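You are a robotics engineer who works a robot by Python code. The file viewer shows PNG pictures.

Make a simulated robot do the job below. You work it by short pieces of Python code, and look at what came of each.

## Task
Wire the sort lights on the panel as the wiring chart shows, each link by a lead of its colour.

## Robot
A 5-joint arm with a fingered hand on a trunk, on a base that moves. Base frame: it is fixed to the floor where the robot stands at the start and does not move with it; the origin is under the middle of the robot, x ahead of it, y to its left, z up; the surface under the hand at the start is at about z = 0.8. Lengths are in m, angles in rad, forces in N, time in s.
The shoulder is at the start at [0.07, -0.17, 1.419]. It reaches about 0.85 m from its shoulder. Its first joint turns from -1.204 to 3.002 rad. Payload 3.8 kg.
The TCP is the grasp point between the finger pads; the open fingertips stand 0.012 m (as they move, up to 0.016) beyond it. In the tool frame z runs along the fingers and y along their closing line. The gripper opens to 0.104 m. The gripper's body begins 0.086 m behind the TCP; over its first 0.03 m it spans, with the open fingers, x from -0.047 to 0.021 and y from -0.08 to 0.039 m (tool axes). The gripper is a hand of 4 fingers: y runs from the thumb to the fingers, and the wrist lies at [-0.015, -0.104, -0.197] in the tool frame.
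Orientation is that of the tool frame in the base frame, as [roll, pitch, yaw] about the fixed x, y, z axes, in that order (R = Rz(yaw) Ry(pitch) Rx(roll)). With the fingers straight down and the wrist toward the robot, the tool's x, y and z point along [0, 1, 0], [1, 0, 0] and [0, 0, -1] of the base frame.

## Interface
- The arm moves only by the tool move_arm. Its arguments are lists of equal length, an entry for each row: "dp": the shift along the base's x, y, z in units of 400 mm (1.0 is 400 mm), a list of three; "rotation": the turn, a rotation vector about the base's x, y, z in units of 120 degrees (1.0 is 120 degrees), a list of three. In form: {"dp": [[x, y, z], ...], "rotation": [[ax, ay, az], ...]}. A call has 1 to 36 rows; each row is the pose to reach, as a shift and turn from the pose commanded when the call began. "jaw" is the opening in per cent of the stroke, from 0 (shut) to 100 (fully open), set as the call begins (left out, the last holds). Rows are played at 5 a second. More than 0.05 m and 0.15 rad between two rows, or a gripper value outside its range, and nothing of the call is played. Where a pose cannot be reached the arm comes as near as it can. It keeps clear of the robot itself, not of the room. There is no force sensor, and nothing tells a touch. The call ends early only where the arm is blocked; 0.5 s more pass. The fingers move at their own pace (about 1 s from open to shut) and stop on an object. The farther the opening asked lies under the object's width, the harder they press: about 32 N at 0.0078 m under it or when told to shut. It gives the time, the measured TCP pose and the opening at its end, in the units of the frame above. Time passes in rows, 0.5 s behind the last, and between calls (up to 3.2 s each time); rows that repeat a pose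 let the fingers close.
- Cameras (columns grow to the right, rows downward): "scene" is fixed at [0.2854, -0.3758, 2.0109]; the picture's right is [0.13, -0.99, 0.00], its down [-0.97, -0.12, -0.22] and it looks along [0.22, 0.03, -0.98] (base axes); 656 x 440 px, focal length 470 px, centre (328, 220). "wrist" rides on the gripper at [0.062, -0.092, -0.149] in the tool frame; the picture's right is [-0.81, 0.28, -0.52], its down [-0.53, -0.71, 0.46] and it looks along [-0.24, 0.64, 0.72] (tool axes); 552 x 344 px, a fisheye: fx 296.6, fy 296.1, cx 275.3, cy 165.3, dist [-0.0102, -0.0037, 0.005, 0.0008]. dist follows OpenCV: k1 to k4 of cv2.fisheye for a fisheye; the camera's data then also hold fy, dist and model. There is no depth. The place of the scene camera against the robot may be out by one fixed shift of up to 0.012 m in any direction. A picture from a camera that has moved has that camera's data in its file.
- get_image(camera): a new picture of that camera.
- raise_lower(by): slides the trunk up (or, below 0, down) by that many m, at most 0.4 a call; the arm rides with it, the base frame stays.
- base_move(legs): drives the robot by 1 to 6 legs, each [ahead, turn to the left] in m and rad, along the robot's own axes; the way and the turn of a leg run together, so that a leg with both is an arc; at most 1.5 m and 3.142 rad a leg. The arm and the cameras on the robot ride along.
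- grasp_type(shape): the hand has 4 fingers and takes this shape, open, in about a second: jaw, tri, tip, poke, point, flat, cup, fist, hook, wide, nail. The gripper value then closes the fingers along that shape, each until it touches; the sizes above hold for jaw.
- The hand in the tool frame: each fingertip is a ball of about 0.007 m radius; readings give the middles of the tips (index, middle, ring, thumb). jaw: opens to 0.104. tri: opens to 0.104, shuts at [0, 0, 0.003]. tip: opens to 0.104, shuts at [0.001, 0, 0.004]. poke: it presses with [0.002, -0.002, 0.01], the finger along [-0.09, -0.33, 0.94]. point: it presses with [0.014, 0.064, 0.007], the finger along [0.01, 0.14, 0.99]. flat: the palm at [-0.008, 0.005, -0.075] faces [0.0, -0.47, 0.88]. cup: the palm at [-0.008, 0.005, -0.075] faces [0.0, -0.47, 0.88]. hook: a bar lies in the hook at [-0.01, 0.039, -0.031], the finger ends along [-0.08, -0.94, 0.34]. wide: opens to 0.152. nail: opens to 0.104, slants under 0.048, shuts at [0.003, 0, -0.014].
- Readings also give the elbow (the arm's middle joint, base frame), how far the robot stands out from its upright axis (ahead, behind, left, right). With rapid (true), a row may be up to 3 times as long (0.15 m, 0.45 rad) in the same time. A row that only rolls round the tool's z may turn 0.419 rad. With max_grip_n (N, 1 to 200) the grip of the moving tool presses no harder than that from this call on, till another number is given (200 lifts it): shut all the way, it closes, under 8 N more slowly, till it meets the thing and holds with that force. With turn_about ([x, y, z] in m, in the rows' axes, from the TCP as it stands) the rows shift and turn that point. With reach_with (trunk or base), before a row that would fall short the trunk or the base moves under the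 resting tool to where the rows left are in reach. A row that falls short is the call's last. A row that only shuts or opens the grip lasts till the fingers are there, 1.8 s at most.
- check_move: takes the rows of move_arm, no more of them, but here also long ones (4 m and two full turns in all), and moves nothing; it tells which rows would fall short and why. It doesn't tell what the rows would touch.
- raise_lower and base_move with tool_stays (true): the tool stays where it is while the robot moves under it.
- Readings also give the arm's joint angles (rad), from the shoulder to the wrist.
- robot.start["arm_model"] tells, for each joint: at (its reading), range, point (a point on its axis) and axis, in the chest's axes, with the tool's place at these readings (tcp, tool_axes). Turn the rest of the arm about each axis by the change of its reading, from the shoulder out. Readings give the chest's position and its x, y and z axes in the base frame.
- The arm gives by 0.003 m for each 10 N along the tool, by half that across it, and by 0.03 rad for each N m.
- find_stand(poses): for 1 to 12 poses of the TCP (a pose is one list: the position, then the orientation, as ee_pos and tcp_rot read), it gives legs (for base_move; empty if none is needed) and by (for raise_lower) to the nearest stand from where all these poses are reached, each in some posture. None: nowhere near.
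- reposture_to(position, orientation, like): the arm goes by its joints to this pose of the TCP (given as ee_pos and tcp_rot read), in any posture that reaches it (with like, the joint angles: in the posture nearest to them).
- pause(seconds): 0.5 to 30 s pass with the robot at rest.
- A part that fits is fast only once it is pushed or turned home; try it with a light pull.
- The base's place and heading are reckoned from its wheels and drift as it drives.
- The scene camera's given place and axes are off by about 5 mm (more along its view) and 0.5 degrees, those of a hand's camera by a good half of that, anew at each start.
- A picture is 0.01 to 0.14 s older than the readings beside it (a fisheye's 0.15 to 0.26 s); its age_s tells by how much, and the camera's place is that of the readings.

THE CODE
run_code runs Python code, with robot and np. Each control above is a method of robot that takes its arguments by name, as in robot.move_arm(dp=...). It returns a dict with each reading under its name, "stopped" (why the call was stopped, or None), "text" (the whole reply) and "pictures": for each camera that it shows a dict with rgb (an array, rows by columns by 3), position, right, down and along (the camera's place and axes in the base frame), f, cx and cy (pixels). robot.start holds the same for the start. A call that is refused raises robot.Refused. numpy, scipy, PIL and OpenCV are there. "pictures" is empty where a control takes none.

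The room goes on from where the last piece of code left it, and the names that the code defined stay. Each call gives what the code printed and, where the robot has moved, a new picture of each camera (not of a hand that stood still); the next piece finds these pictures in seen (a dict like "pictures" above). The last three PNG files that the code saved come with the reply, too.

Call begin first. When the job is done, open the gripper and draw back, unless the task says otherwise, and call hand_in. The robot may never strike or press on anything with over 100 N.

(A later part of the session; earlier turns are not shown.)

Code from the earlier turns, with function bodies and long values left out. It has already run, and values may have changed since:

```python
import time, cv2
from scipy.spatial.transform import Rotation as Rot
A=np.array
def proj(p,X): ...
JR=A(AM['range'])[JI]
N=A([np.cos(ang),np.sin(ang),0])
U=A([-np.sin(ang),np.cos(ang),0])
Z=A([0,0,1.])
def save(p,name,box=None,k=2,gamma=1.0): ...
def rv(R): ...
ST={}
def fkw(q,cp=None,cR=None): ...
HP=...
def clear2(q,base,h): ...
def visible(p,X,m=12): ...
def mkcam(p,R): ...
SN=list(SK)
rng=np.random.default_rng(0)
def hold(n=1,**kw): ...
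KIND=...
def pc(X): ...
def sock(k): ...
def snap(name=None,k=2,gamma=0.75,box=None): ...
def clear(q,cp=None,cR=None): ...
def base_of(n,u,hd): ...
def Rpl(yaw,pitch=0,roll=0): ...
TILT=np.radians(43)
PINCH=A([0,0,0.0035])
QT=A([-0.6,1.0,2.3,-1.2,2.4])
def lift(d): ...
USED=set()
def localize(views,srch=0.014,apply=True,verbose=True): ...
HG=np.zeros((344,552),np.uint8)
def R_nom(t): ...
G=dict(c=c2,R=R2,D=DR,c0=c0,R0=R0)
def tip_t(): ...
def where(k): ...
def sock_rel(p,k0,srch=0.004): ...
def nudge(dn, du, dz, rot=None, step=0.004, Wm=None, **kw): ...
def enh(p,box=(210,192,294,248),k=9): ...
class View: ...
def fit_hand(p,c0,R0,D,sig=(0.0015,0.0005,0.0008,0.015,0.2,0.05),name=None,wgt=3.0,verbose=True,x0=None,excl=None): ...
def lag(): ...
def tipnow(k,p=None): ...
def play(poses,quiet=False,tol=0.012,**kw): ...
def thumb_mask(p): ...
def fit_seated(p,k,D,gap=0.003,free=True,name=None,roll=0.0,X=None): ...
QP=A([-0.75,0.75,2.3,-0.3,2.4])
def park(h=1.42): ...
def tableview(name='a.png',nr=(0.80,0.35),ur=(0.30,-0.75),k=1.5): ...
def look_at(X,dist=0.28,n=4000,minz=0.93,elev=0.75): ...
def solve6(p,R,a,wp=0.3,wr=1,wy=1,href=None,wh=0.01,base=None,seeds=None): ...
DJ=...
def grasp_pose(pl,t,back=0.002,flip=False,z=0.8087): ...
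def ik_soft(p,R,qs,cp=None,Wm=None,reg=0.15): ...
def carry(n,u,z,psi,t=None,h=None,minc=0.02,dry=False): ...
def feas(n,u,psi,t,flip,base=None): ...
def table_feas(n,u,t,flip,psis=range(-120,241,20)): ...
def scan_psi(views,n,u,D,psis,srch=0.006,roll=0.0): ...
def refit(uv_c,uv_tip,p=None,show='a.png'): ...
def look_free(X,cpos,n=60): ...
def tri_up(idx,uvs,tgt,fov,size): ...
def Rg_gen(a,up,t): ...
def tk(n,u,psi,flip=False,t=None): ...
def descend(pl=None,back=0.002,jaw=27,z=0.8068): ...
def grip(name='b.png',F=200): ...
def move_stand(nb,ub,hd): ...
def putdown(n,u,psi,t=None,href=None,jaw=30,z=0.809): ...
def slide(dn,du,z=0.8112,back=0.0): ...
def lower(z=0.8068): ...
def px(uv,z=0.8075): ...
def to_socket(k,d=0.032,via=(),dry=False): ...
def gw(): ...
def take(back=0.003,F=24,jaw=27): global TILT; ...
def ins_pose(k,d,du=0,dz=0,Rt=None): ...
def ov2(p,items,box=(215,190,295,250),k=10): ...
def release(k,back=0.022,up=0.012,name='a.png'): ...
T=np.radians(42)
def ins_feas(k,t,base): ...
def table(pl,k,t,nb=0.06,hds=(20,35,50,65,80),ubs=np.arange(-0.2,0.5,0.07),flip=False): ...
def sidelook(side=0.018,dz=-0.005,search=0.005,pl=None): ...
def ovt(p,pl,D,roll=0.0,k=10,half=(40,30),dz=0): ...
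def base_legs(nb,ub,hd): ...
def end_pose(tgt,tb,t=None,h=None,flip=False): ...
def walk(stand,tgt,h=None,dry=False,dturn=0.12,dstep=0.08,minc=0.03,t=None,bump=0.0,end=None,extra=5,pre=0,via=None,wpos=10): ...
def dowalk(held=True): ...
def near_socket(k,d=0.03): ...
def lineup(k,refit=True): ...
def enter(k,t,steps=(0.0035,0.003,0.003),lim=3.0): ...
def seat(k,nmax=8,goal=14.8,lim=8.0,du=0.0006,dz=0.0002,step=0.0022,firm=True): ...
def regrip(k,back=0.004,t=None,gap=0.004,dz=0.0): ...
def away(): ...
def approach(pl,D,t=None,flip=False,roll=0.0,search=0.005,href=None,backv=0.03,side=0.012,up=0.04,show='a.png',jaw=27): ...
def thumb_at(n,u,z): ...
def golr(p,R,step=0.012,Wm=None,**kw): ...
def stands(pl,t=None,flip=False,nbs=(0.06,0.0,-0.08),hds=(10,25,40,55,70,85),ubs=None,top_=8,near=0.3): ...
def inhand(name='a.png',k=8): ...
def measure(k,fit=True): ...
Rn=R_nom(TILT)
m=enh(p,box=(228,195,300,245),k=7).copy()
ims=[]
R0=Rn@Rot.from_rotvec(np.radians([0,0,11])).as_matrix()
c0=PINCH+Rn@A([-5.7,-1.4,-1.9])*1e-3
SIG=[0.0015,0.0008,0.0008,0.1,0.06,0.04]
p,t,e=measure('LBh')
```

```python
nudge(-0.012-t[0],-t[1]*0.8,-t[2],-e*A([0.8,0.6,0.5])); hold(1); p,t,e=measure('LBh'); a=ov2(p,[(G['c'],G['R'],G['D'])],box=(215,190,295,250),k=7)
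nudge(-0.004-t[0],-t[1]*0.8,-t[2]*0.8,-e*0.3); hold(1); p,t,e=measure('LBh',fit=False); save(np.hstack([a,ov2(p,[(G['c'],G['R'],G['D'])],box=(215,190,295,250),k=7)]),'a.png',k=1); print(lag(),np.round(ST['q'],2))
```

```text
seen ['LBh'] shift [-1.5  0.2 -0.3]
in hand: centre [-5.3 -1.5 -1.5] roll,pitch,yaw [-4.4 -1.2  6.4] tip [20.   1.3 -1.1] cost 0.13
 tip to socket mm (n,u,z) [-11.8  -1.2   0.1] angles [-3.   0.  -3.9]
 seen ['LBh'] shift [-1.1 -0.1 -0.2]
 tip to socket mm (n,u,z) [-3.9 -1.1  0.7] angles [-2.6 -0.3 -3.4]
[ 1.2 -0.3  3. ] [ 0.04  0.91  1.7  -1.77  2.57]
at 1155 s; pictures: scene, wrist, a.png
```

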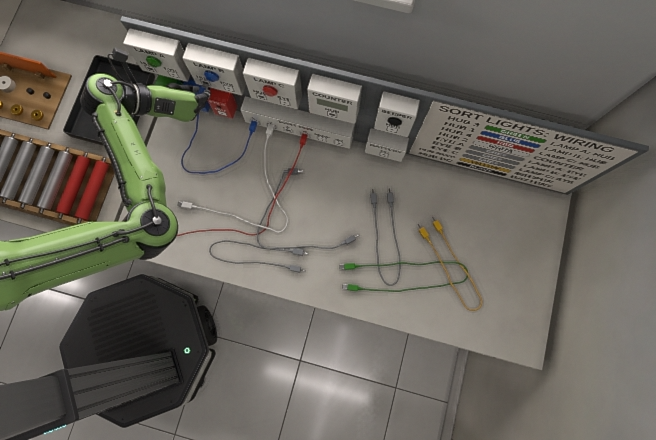

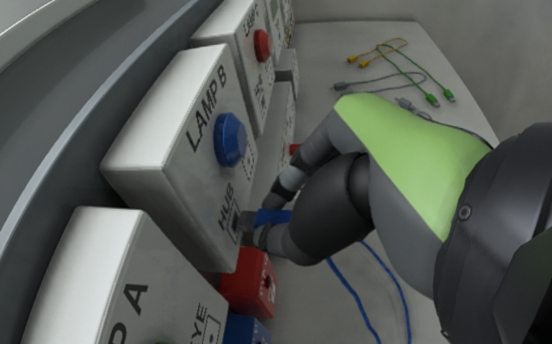

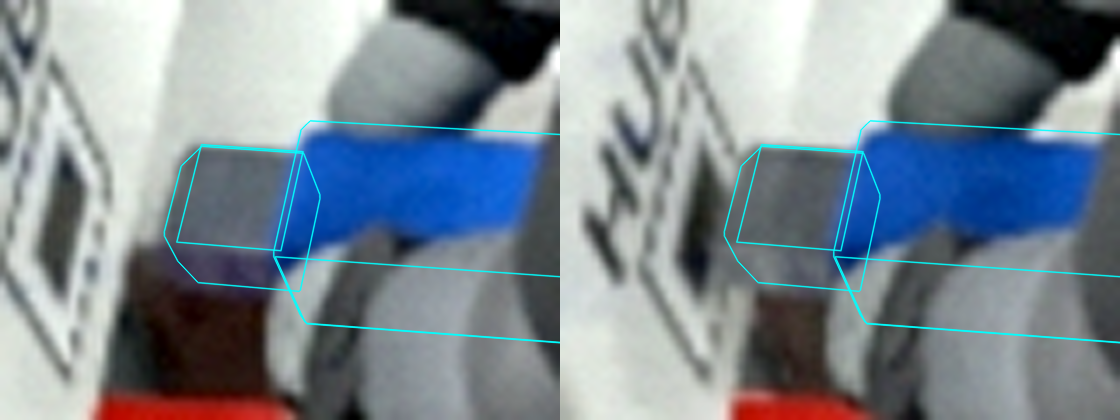

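```python
def show_rel(p,k,kk=10,box=(215,190,295,250)):
    X=sock_rel(p,k); im=ov2(p,[(G['c'],G['R'],G['D'])],box=box,k=kk); hw,hh=(0.006,0.0035) if KIND[k]=='rect' else (0.0018,0.0018)
    T_=lambda uv: np.round((((uv-[box[0],box[1]])+0.5)*kk-0.5)*16).astype(np.int32)
    c=p['tp']+p['tR']@G['c']; R=p['tR']@G['R']; t=c+R[:,0]*(G['D']['L']/2+G['D']['Ln']); t0=t+N*((X-t)@N)
    for C,col in ((X,(255,0,255)),(t0,(255,255,0))): cv2.polylines(im,[T_(proj(p,A([C+a*hw*U+b*hh*Z for a,b in((-1,-1),(-1,1),(1,1),(1,-1))])))],True,col,1,cv2.LINE_AA,4)
    return im
nudge(0.0015,0.0012,-0.0005,A([0.02,0,0.03])); hold(1); p,t,e=measure('LBh',fit=False); save(show_rel(p,'LBh'),'a.png',k=1)
```

```text
seen ['LBh', 'LCh'] shift [0.1 1.5 0.4]
 tip to socket mm (n,u,z) [-2.6  0.5 -0. ] angles [-2.7 -1.  -2.1]
 seen ['LBh', 'LCh'] shift [0.1 1.5 0.4]
at 1157 s; pictures: scene, wrist, a.png
```

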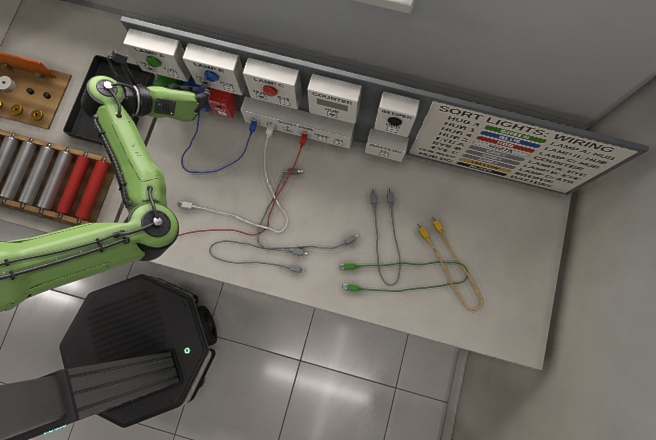

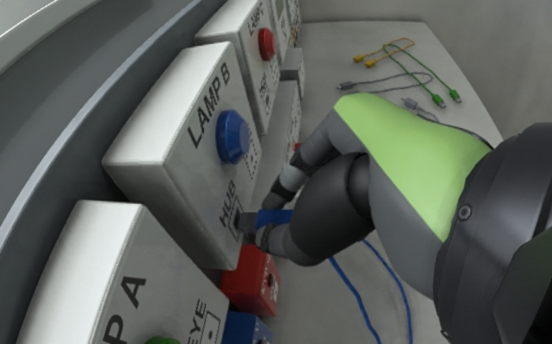

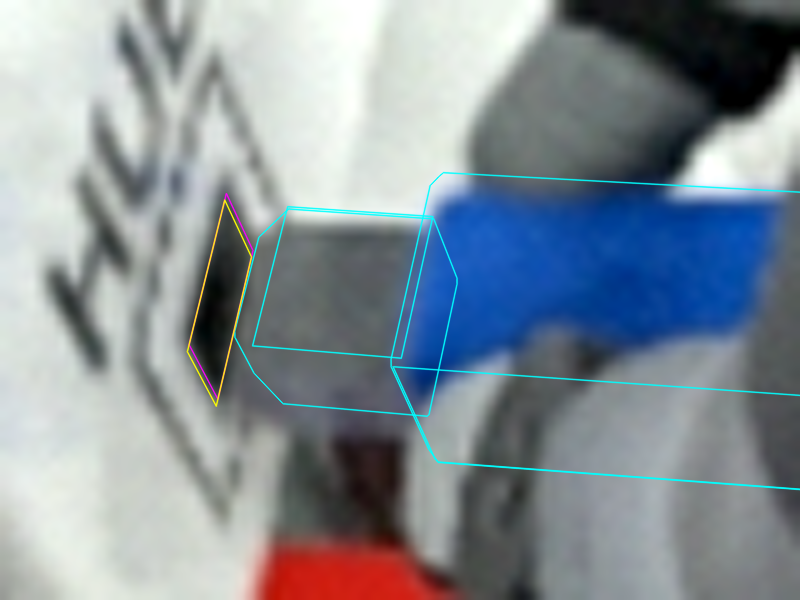

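```python
p=enter('LBh',A([0,0.002,0.0]),steps=(0.002,0.0025,0.0025))
```

```text
[2.  1.  1.3] (array([-0.7,  0.2, -1.6]), array([-2.7, -0.9, -2.1])) 0.0096
[1.2 1.2 3.1] (array([1.1, 0.4, 0.1]), array([-2.6, -0.8, -1.9])) 0.01
[0.3 1.6 5.2] (array([2.7, 0.8, 2.2]), array([-2.4, -0.8, -1.9])) 0.01
at 1160 s; pictures: scene, wrist, a.png
```

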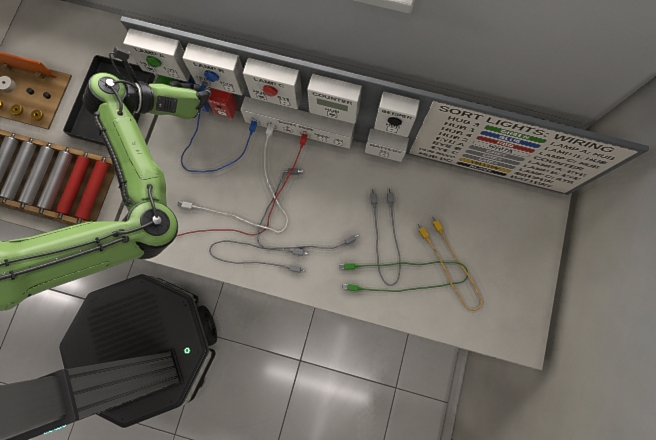

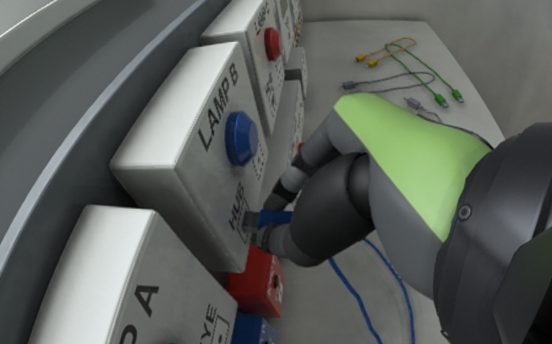

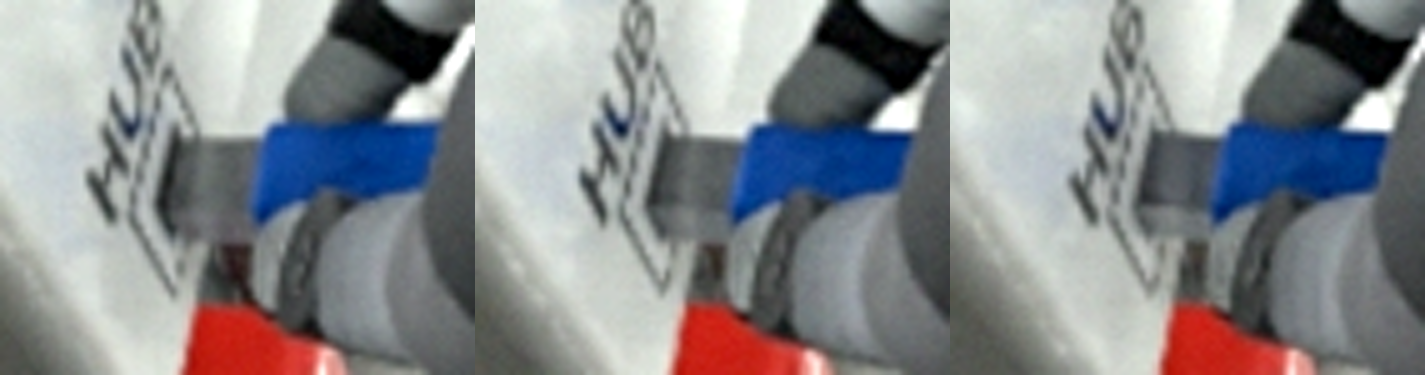

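```python
nudge(0.0,0,0.0012)
p=seat('LBh',nmax=4,lim=4.5,goal=10,du=0.0003,dz=0.0002,step=0.0022,firm=False)
```

```text
[-1.8  0.4  3.4] (array([ 2.8, -0.2,  1.8]), array([-2.5, -0.7, -2.1])) 0.0088
[-1.1 -0.6  3.9] (array([ 5.7, -0.8,  2.6]), array([-2.3, -0.6, -1.8])) 0.0077
[-1.8 -0.1  2.5] (array([ 7.1, -0.2,  1.3]), array([-2.1, -0.4, -2. ])) 0.0073
[-2.5 -0.5  3. ] (array([ 8.6, -0.3,  2. ]), array([-2. , -0.3, -2.1])) 0.0063
at 1164 s; pictures: scene, wrist, a.png
```

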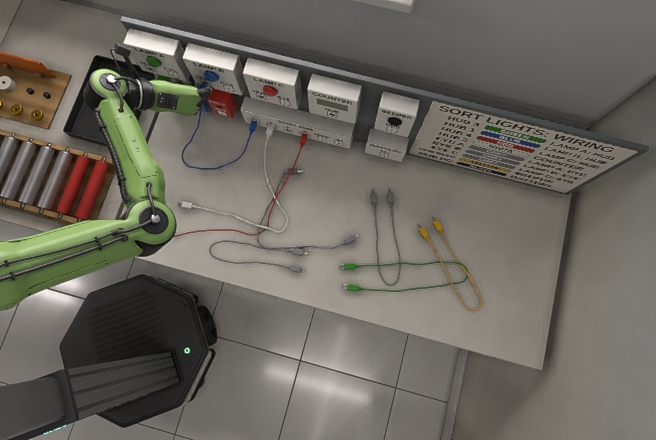

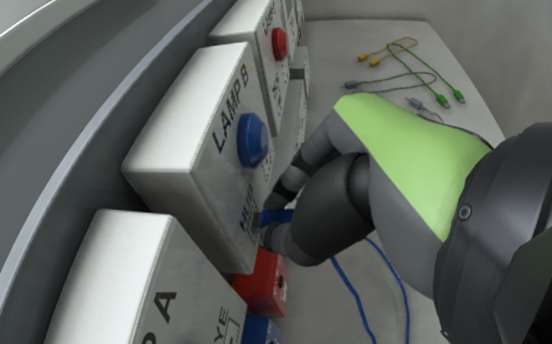

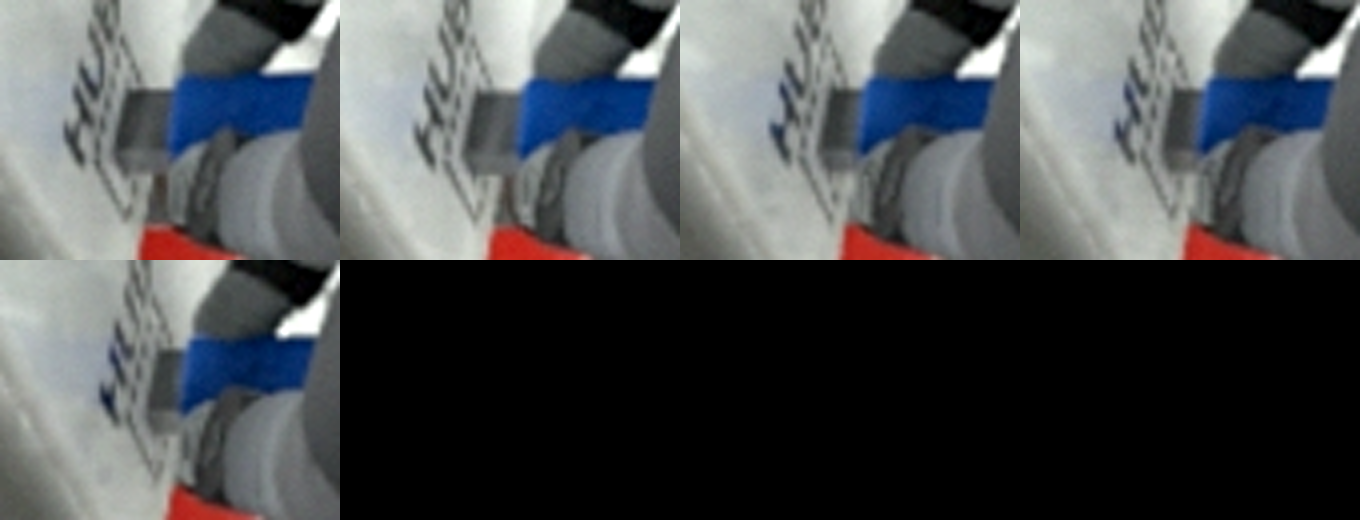

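```python
nudge(0.002,0.0003,0); print(lag(),where('LBh'),gw())
regrip('LBh',gap=0.0045)
```

```text
[-4.  -0.9  2.7] (array([ 9.1, -0.3,  1.7]), array([-2. , -0.3, -1.9])) 0.0063
 seen ['LBe', 'LCh', 'EC'] shift [-0.2  0.4 -0.4]
LBh gap mm 4.6 off [ 0.  -0.1] pitch,yaw [0.5 0.8] cost 0.11
regripped 0.0088 [0.5 0.9 2.5] (array([ 6.3, -0.2,  0.7]), array([-1.6, -1. , -0.5]))
at 1171 s; pictures: scene, wrist, b.png
```

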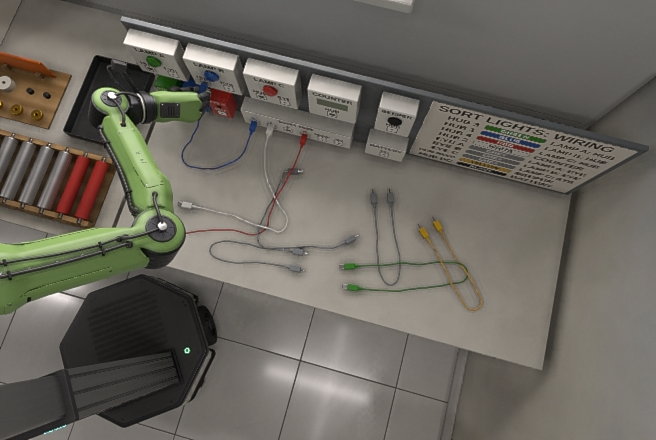

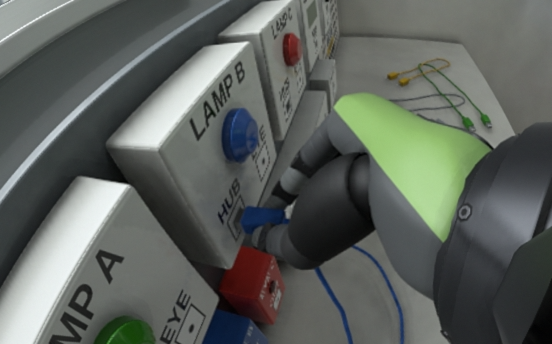

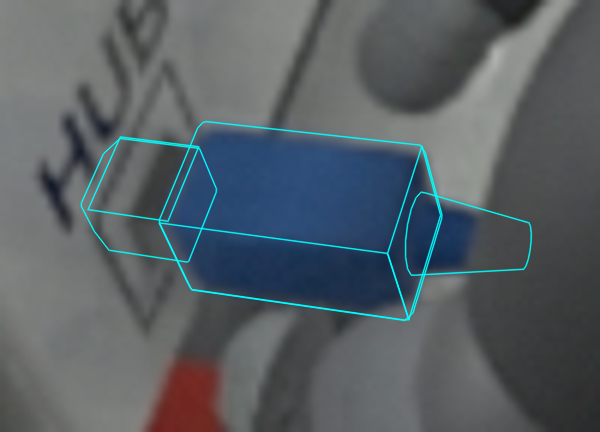

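```python
p=seat('LBh',nmax=7,lim=8.5,goal=15.3,du=0.0007,dz=0.0,step=0.0022,firm=False)
```

```text
[-0.7  0.6  2. ] (array([ 7.3,  0. , -0. ]), array([-1.5, -0.7, -0.5])) 0.0078
[-2.5 -0.1  1.9] (array([ 7.6, -0.1, -0. ]), array([-1.4, -0.7, -0.6])) 0.0076
[-4.3 -0.4  1.9] (array([ 8.1,  0.1, -0.2]), array([-1.2, -0.3, -0.8])) 0.0076
[-4.8 -0.6  1.3] (array([ 9.8,  0.6, -0.8]), array([-1.2, -0.2, -0.7])) 0.0083
[-4.8 -0.9  3.8] (array([12. ,  1. ,  1.6]), array([-1. , -0.1, -0.7])) 0.0079
[-4.2 -0.6  2. ] (array([14.8,  1.9, -0.1]), array([-0.8,  0. , -0.9])) 0.0088
[-6.1 -1.   2.1] (array([15.1,  2.1, -0.1]), array([-0.7,  0.2, -0.8])) 0.0077
at 1175 s; pictures: scene, wrist, a.png
```

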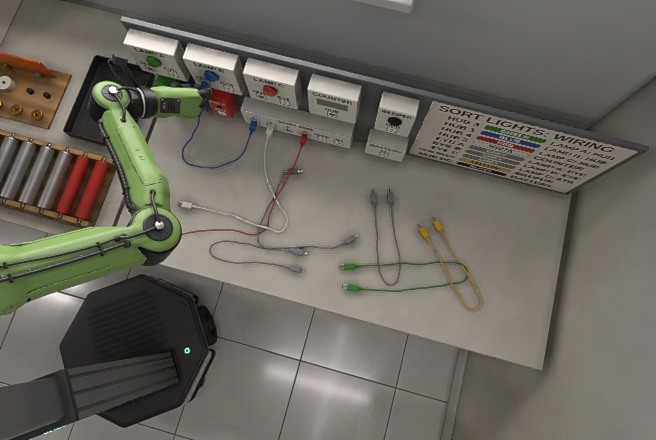

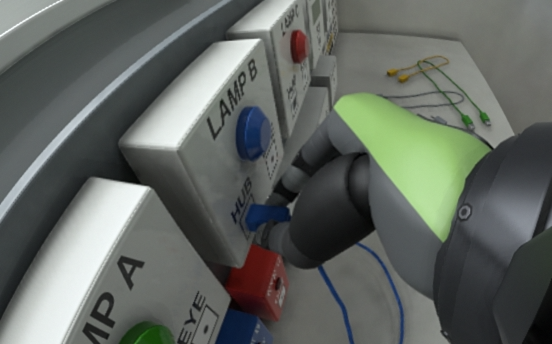

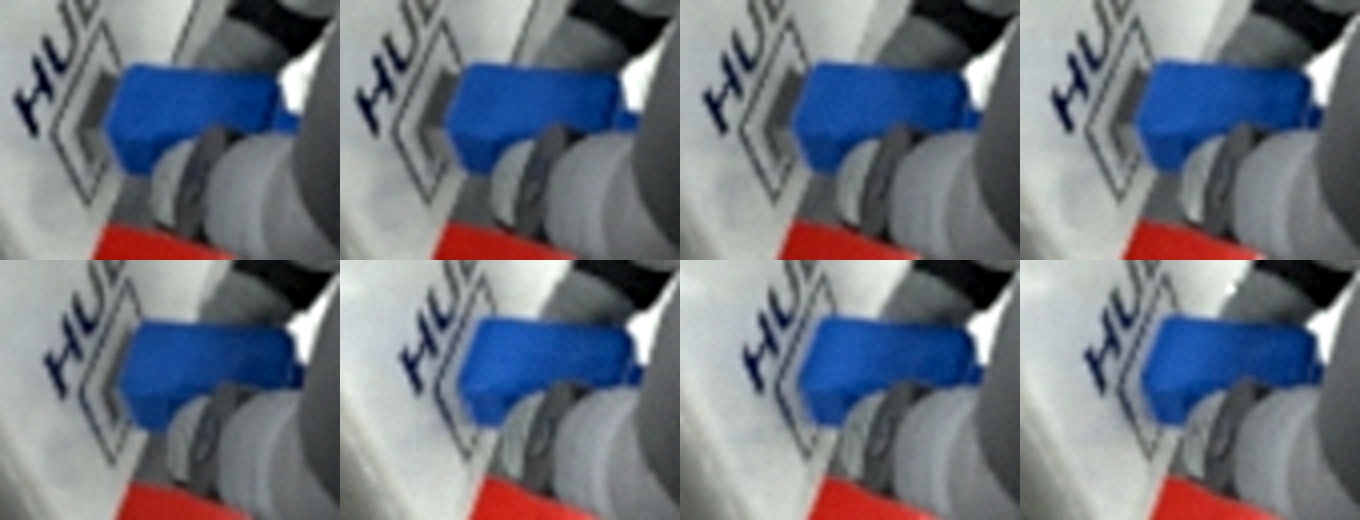

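```python
p,x=release('LBh')
def look_pose(n=3000,want=None):
    best=None; SXn=A([sock(k) for k in SN]); free=A([k not in USED for k in SN]); q_=ST['q']
    for i in range(n):
        q=np.clip(q_+rng.normal(0,1,5)*[0.35,0.2,0.4,0.5,0.35],JR[:,0]+.08,JR[:,1]-.08)
        p,R,_=fkw(q); c=pc(p)[0]
        if not(0.3<c[0]<0.68 and c[2]>0.95): continue
        hp=pc(p+HP@R.T)
        if ((hp[:,0]>0.50)&(hp[:,2]<1.05)).any(): continue
        cm=mkcam(p,R); v=visible(cm,SXn,m=25)&free; d=SXn-cm['position']; dist=np.linalg.norm(d,axis=1)
        w=(v*np.clip(d@N/dist,0,1)*np.clip(0.3/dist,0,1.3)**2).sum()-0.5*np.linalg.norm(q-q_)
        if (best is None or w>best[0]) and min(clear(q))>0.09: best=(w,q)
    return best[1]
away(); sc=tableview('b.png'); print(np.round(pc(fkw(QT)[0]),2),np.round(pc(fkw(QP)[0]),2),ST['cp'][2])
```

```text
unloaded [-1.2 -0.3  0.9]
 seen ['LCh', 'EC'] shift [ 0.3  0.2 -0.7]
LBh gap mm 0.0 off [ 0.2 -0. ] pitch,yaw [ 0.  -0.3] cost 0.16
[[0.58 0.25 1.04]] [[0.47 0.38 1.09]] 1.4218
at 1190 s; pictures: scene, wrist, a.png, b.png
```

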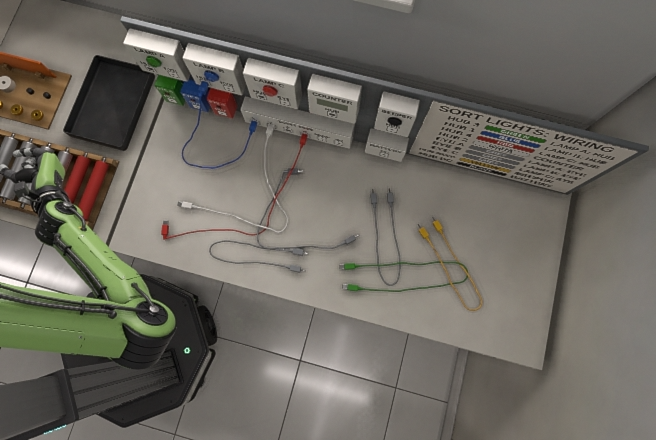

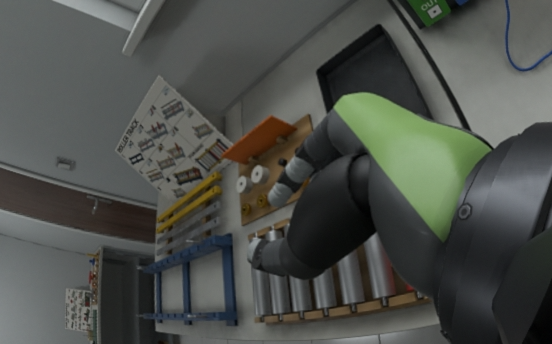

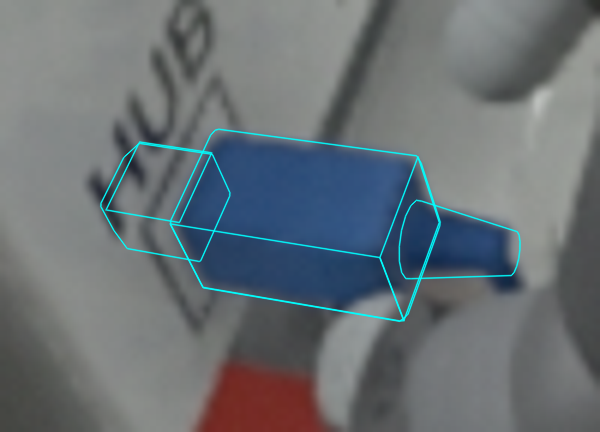

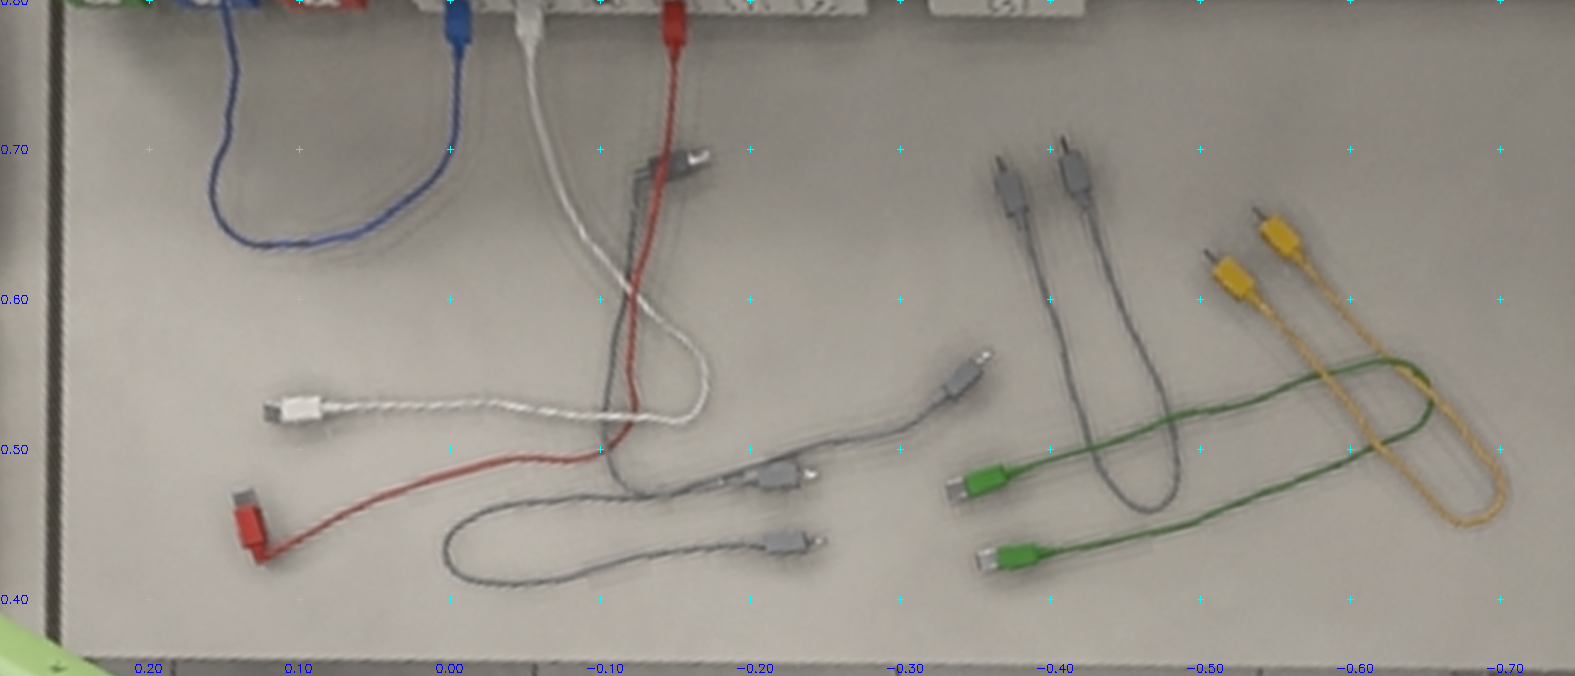

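```python
L=stands((0.615,-0.52,45),nbs=(0.06,0.0,-0.08),hds=(0,10,20,30,40,50),top_=12,near=0.1)
for l in L[:12]: print(np.round(l[1:4],2),np.round(clear2(l[4][0][2],base_of(l[1],l[2],np.radians(l[3])),l[4][0][1]),3))
table(None,'HB',T,hds=(25,35,45,55),ubs=(-0.1,0.0,0.07,0.15))
```

```text
67 stands
cost 0.46 nb -0.080 ub -0.420 hd 40.0 | h 1.218 q [-0.31, 0.96, 1.74, -0.91, 2.31] s [1.0, -0.2, 1.1] r [0.1, 1.0, 0.2]
cost 0.46 nb -0.080 ub -0.470 hd 40.0 | h 1.195 q [-0.17, 0.85, 1.82, -1.07, 2.15] s [0.7, -0.8, 1.2] r [0.3, 0.9, 0.4]
cost 0.50 nb 0.060 ub -0.070 hd 20.0 | h 1.316 q [-0.44, 0.97, 1.09, 0.09, 2.17] s [2.6, -0.9, -1.5] r [0.4, 0.8, 0.5]
cost 0.50 nb 0.060 ub -0.120 hd 20.0 | h 1.348 q [-0.37, 0.85, 1.13, -0.0, 2.03] s [2.0, -0.7, -0.9] r [0.4, 0.8, 0.5]
cost 0.52 nb -0.080 ub -0.370 hd 30.0 | h 1.271 q [-0.07, 0.68, 1.5, -0.71, 1.88] s [0.8, -0.7, 0.8] r [0.4, 0.8, 0.5]
cost 0.53 nb 0.000 ub -0.370 hd 30.0 | h 1.180 q [-0.44, 1.05, 2.04, -1.01, 2.34] s [-1.3, -0.2, -0.9] r [-0.1, -1.0, -0.1]
cost 0.56 nb 0.000 ub -0.370 hd 20.0 | h 1.218 q [-0.12, 0.57, 1.89, -0.95, 1.7] s [0.7, -1.0, 0.8] r [0.4, 0.7, 0.6]
cost 0.56 nb 0.060 ub -0.020 hd 20.0 | h 1.284 q [-0.49, 1.08, 0.99, 0.21, 2.28] s [3.2, -1.6, -2.3] r [0.4, 0.7, 0.5]
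cost 0.58 nb 0.000 ub -0.120 hd 30.0 | h 1.368 q [-0.26, 0.83, 0.74, 0.19, 2.08] s [2.2, -1.2, -1.3] r [0.4, 0.7, 0.5]
cost 0.59 nb 0.000 ub -0.320 hd 20.0 | h 1.280 q [-0.17, 0.61, 1.66, -0.68, 1.76] s [0.9, -0.7, 0.6] r [0.4, 0.7, 0.6]
cost 0.59 nb 0.000 ub -0.470 hd 40.0 | h 1.147 q [-0.43, 1.08, 2.2, -1.31, 2.46] s [0.9, -0.6, 1.5] r [0.1, 1.0, 0.2]
cost 0.60 nb 0.060 ub -0.370 hd 20.0 | h 1.165 q [-0.29, 0.73, 2.21, -1.14, 1.9] s [1.0, -0.8, 1.1] r [0.3, 0.8, 0.5]
[-0.08 -0.42 40.  ] [0.    0.119 0.061 0.756]
[-0.08 -0.47 40.  ] [0.    0.119 0.045 0.756]
[ 0.06 -0.07 20.  ] [0.    0.119 0.236 0.756]
[ 0.06 -0.12 20.  ] [0.    0.119 0.236 0.756]
[-0.08 -0.37 30.  ] [0.    0.119 0.138 0.756]
[ 0.   -0.37 30.  ] [0.    0.119 0.041 0.756]
[ 0.   -0.37 20.  ] [0.    0.119 0.123 0.756]
[ 0.06 -0.02 20.  ] [0.    0.119 0.236 0.73 ]
[ 0.   -0.12 30.  ] [0.    0.119 0.236 0.744]
[ 0.   -0.32 20.  ] [0.    0.119 0.156 0.756]
[ 0.   -0.47 40.  ] [ 0.     0.119 -0.009  0.756]
[ 0.06 -0.37 20.  ] [0.    0.119 0.068 0.756]
25 -0.1 - | -
25 0.0 - | -
25 0.07 - | -
25 0.15 - | h 1.21 q [0.05, 0.91, 1.58, -1.38, 2.33] e [0, 0, 0]
35 -0.1 - | -
35 0.0 - | h 1.13 q [0.11, 0.93, 1.87, -1.84, 2.4] e [0, 0, 0]
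35 0.07 - | h 1.24 q [-0.13, 0.95, 1.64, -1.47, 2.59] e [0, 0, 0]
35 0.15 - | h 1.30 q [-0.22, 0.96, 1.36, -1.14, 2.67] e [0, 0, 0]
45 -0.1 - | h 1.15 q [0.06, 0.92, 1.89, -1.96, 2.54] e [1, 0, 1]
45 0.0 - | h 1.28 q [-0.25, 0.94, 1.61, -1.51, 2.79] e [0, 0, 0]
45 0.07 - | h 1.33 q [-0.35, 0.95, 1.4, -1.24, 2.87] e [0, 0, 0]
45 0.15 - | h 1.36 q [-0.4, 0.96, 1.15, -0.96, 2.91] e [0, 0, 0]
55 -0.1 - | h 1.29 q [-0.25, 0.9, 1.61, -1.64, 2.89] e [0, 0, 0]
55 0.0 - | h 1.38 q [-0.36, 0.87, 1.28, -1.26, 2.95] e [0, 2, 0]
55 0.07 - | h 1.41 q [-0.37, 0.85, 1.02, -0.99, 2.95] e [0, 4, 0]
55 0.15 - | h 1.43 q [-0.36, 0.85, 0.71, -0.68, 2.95] e [1, 3, 0]
at 1190 s; pictures: none, as the robot has not moved
```

```python
table((0.615,-0.52,45),'HB',T,hds=(30,35,40),ubs=(-0.04,0.0,0.04))
```

```text
30 -0.04 h 1.36 q [-0.28, 0.86, 0.41, 0.53, 2.11] e [0, 0, 0] | -
30 0.0 h 1.32 q [-0.36, 0.95, 0.41, 0.59, 2.21] e [0, 0, 0] | -
30 0.04 h 1.27 q [-0.43, 1.04, 0.35, 0.68, 2.32] e [0, 0, 0] | h 1.11 q [0.2, 0.91, 1.86, -1.83, 2.27] e [0, 0, 0]
35 -0.04 h 1.36 q [-0.21, 0.84, 0.12, 0.71, 2.11] e [0, 0, 0] | -
35 0.0 h 1.32 q [-0.3, 0.92, 0.13, 0.76, 2.22] e [0, 0, 0] | h 1.13 q [0.11, 0.93, 1.87, -1.84, 2.4] e [0, 0, 0]
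35 0.04 h 1.26 q [-0.39, 1.02, 0.1, 0.85, 2.34] e [0, 0, 0] | h 1.20 q [-0.06, 0.94, 1.74, -1.61, 2.53] e [0, 0, 0]
40 -0.04 h 1.35 q [-0.32, 0.86, 0.08, 0.75, 2.24] e [3, 2, 1] | h 1.15 q [0.04, 0.93, 1.87, -1.87, 2.51] e [0, 0, 0]
40 0.0 h 1.31 q [-0.42, 0.94, 0.08, 0.8, 2.34] e [3, 3, 0] | h 1.22 q [-0.12, 0.94, 1.74, -1.65, 2.63] e [0, 0, 0]
40 0.04 h 1.26 q [-0.54, 1.02, 0.08, 0.83, 2.47] e [4, 5, -1] | h 1.26 q [-0.21, 0.95, 1.61, -1.47, 2.71] e [0, 0, 0]
at 1190 s; pictures: none, as the robot has not moved
```

```python
ok=move_stand(0.06,0.01,22)
if ok: pl=approach((0.615,-0.521,43),DJ,search=0.005,backv=0.035,side=0.010); print(pl)
```

```text
loc ['LAe', 'LBe', 'LCh', 'LCe', 'CNT', 'BEEP', 'EC'] shift mm [1.1 5.8 0.1] yaw deg 0.25 rms 0.14 sig [0.5 0.6 0.5 1.5]
loc ['LAe', 'LBe', 'LCh', 'LCe', 'CNT', 'BEEP', 'EC', 'H3'] shift mm [0.1 0.  0.1] yaw deg 0.01 rms 0.15 sig [0.5 0.6 0.4 1.5]
stand [0.062 0.013 1.419] 22.1
h 1.285 [-0.47  1.06  0.8   0.33  2.3 ] err deg [-0. -0. -0.]
plug [ 0.6151 -0.5197  0.8072] 45.2 cost 0.1
(np.float64(0.6150716380344202), np.float64(-0.5196689893658447), np.float64(45.216982452096055))
at 1213 s; pictures: scene, wrist, a.png
```

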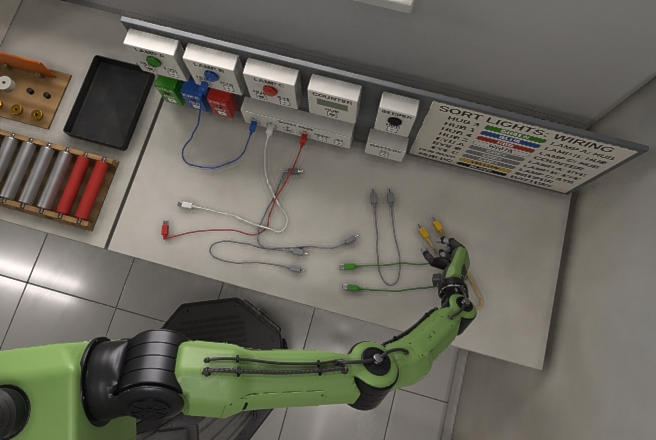

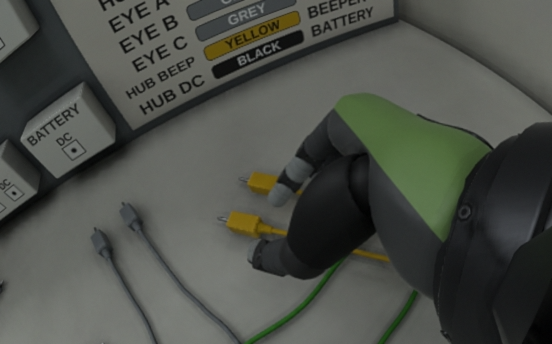

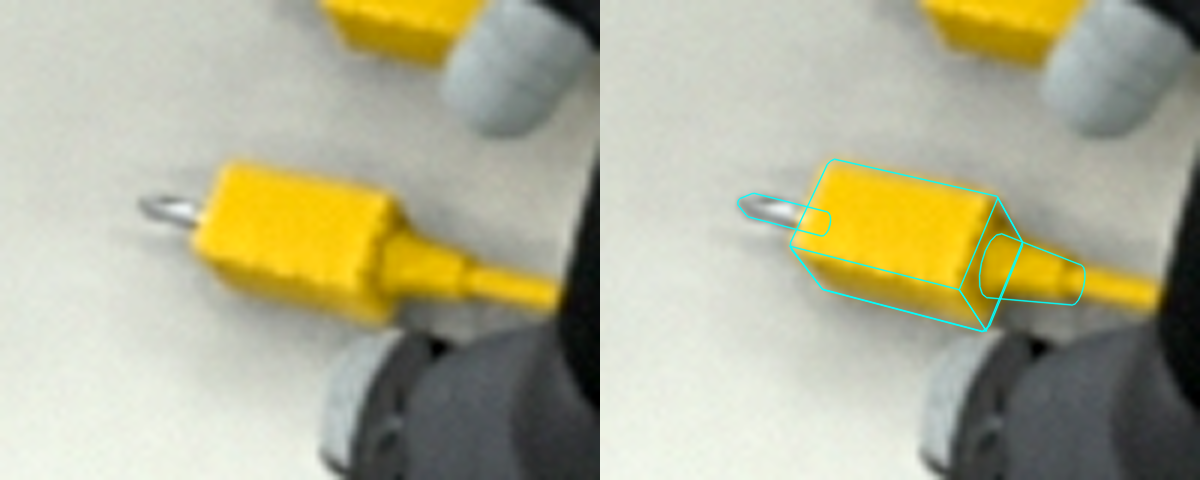

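```python
ok=take(back=0.003,F=24,jaw=24); print(ok)
if ok:
    p=inhand(); lift(0.03)
    walk((0.06,0.01,41),(0.68,-0.20,0.885,0),dry=True,bump=0.02,via=(-0.09,0.04),extra=5,pre=3)
```

```text
down: off mm [-0.7  0.6  2.1] deg [-0.7 -0.4 -1.6] tips z [0.8092 0.8111]
grip 0.0112 0.0113 [0.0006, 0.0108, 0.0027] [0.0016, -0.0126, 0.0023]
plug [ 0.6148 -0.5206  0.8072] 44.3 cost 0.17
 table: centre [ 1.5  0.9 -0.1] [1.1 0.5 0.6]
 lifted 0.0102
True
in hand: centre [ 1.3  0.9 -1. ] roll,pitch,yaw [0.7 2.6 1.6] tip [28.7  1.7 -2.2] cost 0.15
end h 1.284 [-0.42  0.98  1.93 -1.68  2.89] [0. 0. 0.]
[0, 0] h 1.40 [-0.52, 1.01, 0.94, 0.21, 2.38] [0.59, -0.48, 0.89] psi 42 up -1 c 0.050
[0, 0] h 1.43 [-0.58, 0.97, 1.11, 0.05, 2.48] [0.58, -0.44, 0.9] psi 37 up -1 c 0.053
[0, 0] h 1.45 [-0.63, 0.94, 1.27, -0.13, 2.59] [0.56, -0.41, 0.9] psi 31 up -1 c 0.057
[0.0, 0.11] h 1.47 [-0.71, 0.91, 1.36, -0.34, 2.69] [0.56, -0.37, 0.9] psi 27 up -7 c 0.054
[0.0, 0.11] h 1.48 [-0.77, 0.89, 1.45, -0.56, 2.78] [0.56, -0.34, 0.91] psi 24 up -13 c 0.062
[0.0, 0.11] h 1.48 [-0.8, 0.87, 1.53, -0.8, 2.86] [0.57, -0.3, 0.91] psi 20 up -17 c 0.072
[0, 0] h 1.46 [-0.76, 0.87, 1.64, -1.0, 2.9] [0.58, -0.28, 0.9] psi 14 up -15 c 0.065
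[0, 0] h 1.43 [-0.69, 0.88, 1.74, -1.2, 2.92] [0.6, -0.26, 0.9] psi 10 up -13 c 0.060
[0, 0] h 1.39 [-0.62, 0.91, 1.82, -1.38, 2.92] [0.62, -0.23, 0.9] psi 6 up -10 c 0.054
[0, 0] h 1.34 [-0.52, 0.94, 1.88, -1.54, 2.91] [0.65, -0.22, 0.89] psi 4 up -7 c 0.049
[0, 0] h 1.28 [-0.42, 0.98, 1.93, -1.68, 2.89] [0.68, -0.2, 0.89] psi 2 up -3 c 0.043
walk [[0.0, 0.33]] ok
at 1221 s; pictures: scene, wrist, b.png, a.png
```

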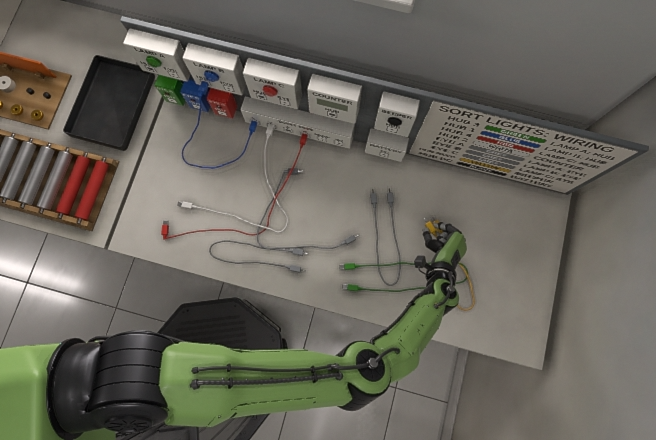

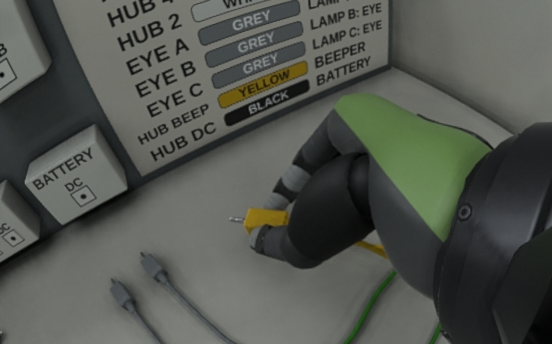

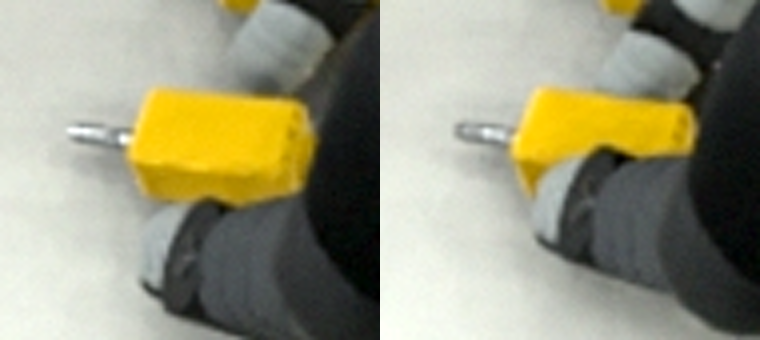

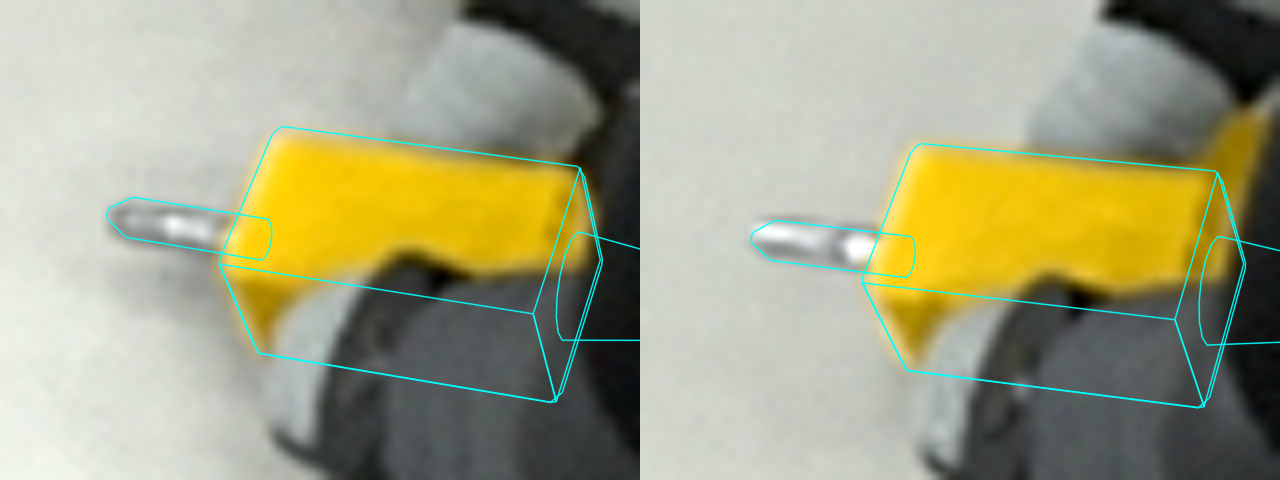

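```python
SIG=[0.0015,0.0006,0.0008,0.02,0.15,0.05]
ok=dowalk()
if ok: p=inhand(); localize([p],0.012); sc=tableview('b.png')
```

```text
walked [0.062 0.013 1.285] 40.9 tool [ 0.682 -0.198  0.89 ] gw 0.0094
in hand: centre [ 1.7  0.5 -0.4] roll,pitch,yaw [ 0.9 -1.9  0.4] tip [29.2  0.7  0.6] cost 0.16
loc ['CNT', 'H3', 'HB', 'HDC', 'BAT'] shift mm [-2.  -1.4  0.3] yaw deg 0.02 rms 0.1 sig [0.5 0.5 0.5 1.6]
at 1254 s; pictures: scene, wrist, a.png, b.png
```

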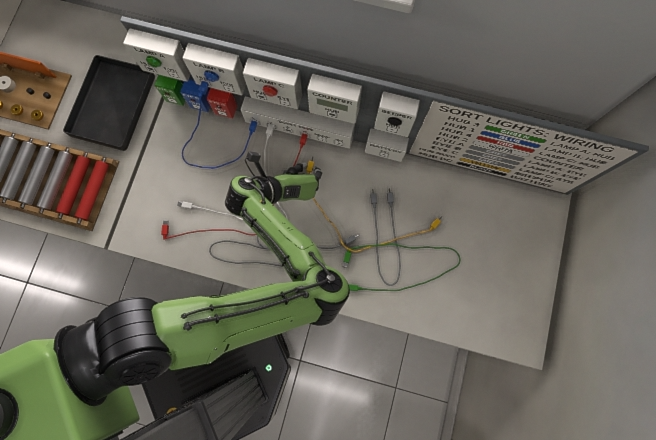

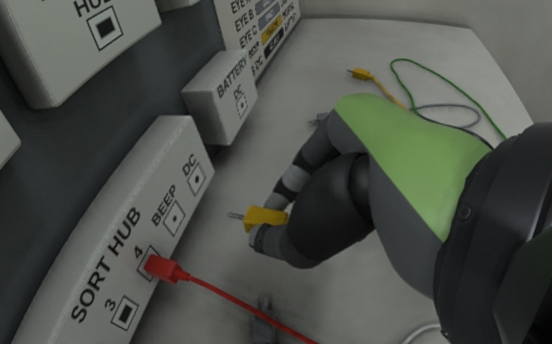

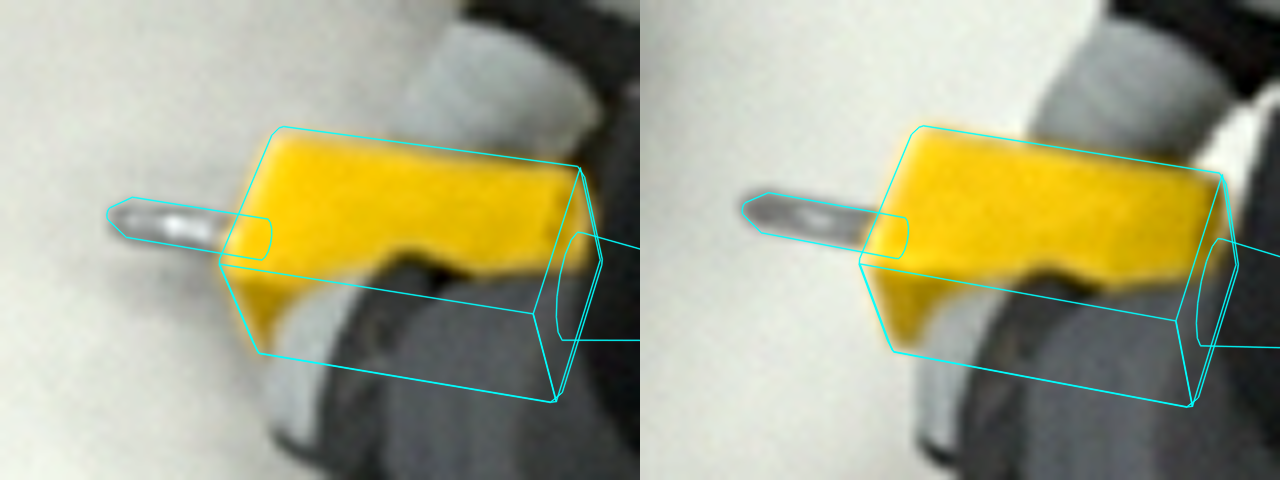

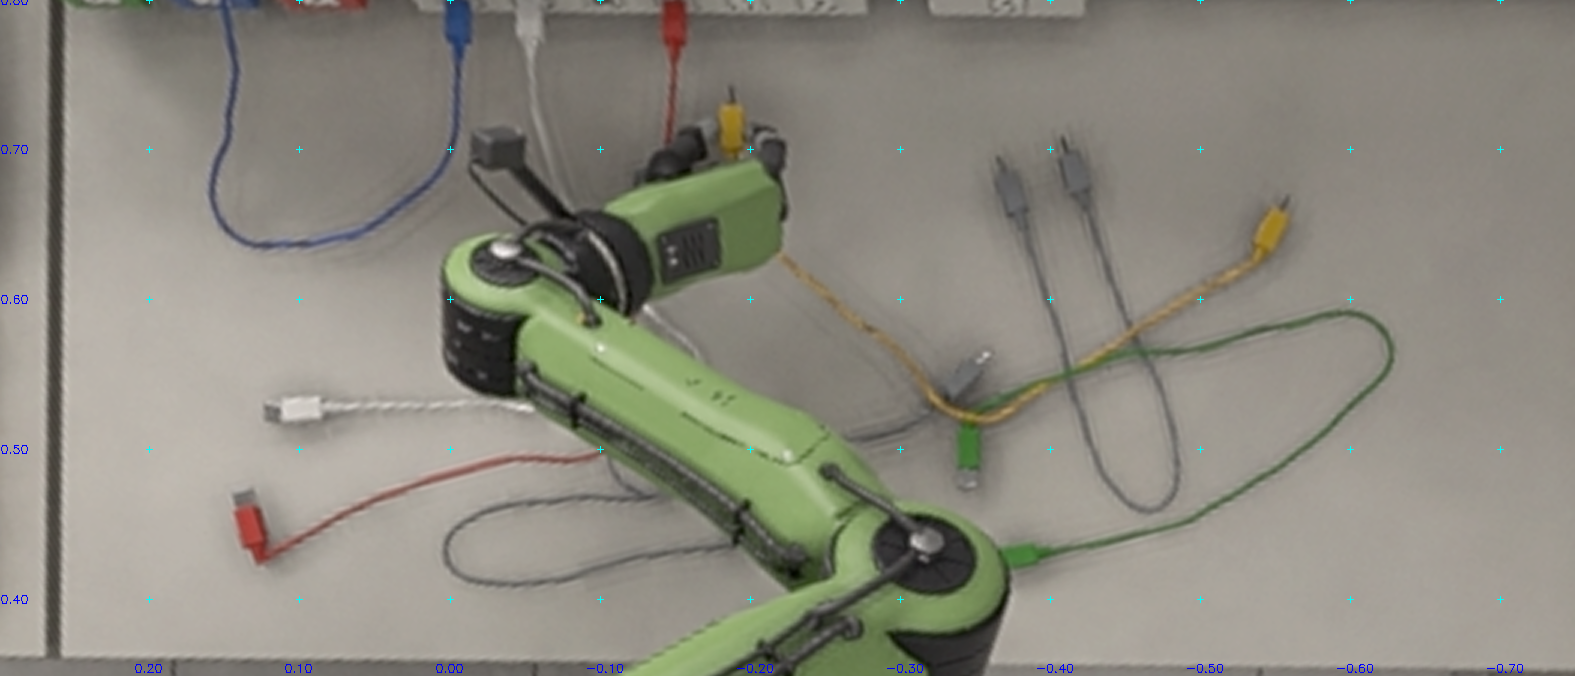

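```python
def lineup(k,refit=2,d_end=0.003):
    hold(1); p,t,e=measure(k,fit=refit>0); im=[ov2(p,[(G['c'],G['R'],G['D'])],k=6)]
    nudge(-0.014-t[0],-t[1],-t[2],-e*0.7); hold(1); p,t,e=measure(k,fit=refit>1); im.append(ov2(p,[(G['c'],G['R'],G['D'])],k=6))
    nudge(-d_end-t[0],-t[1]*0.9,-t[2]*0.9,-e*0.4); hold(1); p,t,e=measure(k,fit=False)
    save(np.hstack(im),'b.png',k=1); save(show_rel(p,k,box=(205,190,285,250)),'a.png',k=1); print(lag()); return p,t,e
if near_socket('HB'): p,t,e=lineup('HB')
```

```text
insert h 1.256 [-0.18  0.93  1.68 -1.58  2.66] [0. 0. 0.]
 seen ['HDC'] shift [1.6 0.9 0. ]
in hand: centre [ 2.   0.5 -0.4] roll,pitch,yaw [ 0.9 -4.2 -0.9] tip [29.4  0.1  1.7] cost 0.24
 tip to socket mm (n,u,z) [-28.9  -0.1   2.1] angles [-0.6 -2.9 -1.2]
 seen ['HDC'] shift [ 1.   1.1 -0.2]
in hand: centre [ 1.8  0.5 -0.2] roll,pitch,yaw [ 0.8 -3.6  0.8] tip [29.2  0.8  1.5] cost 0.22
 tip to socket mm (n,u,z) [-14.2   0.2  -0.1] angles [-1.1 -0.9  1. ]
no socket seen
 tip to socket mm (n,u,z) [0.  1.2 0.5] angles [-0.9 -0.6  0.5]
no socket seen
[3.8 1.2 1.1]
at 1265 s; pictures: scene, wrist, b.png, a.png
```

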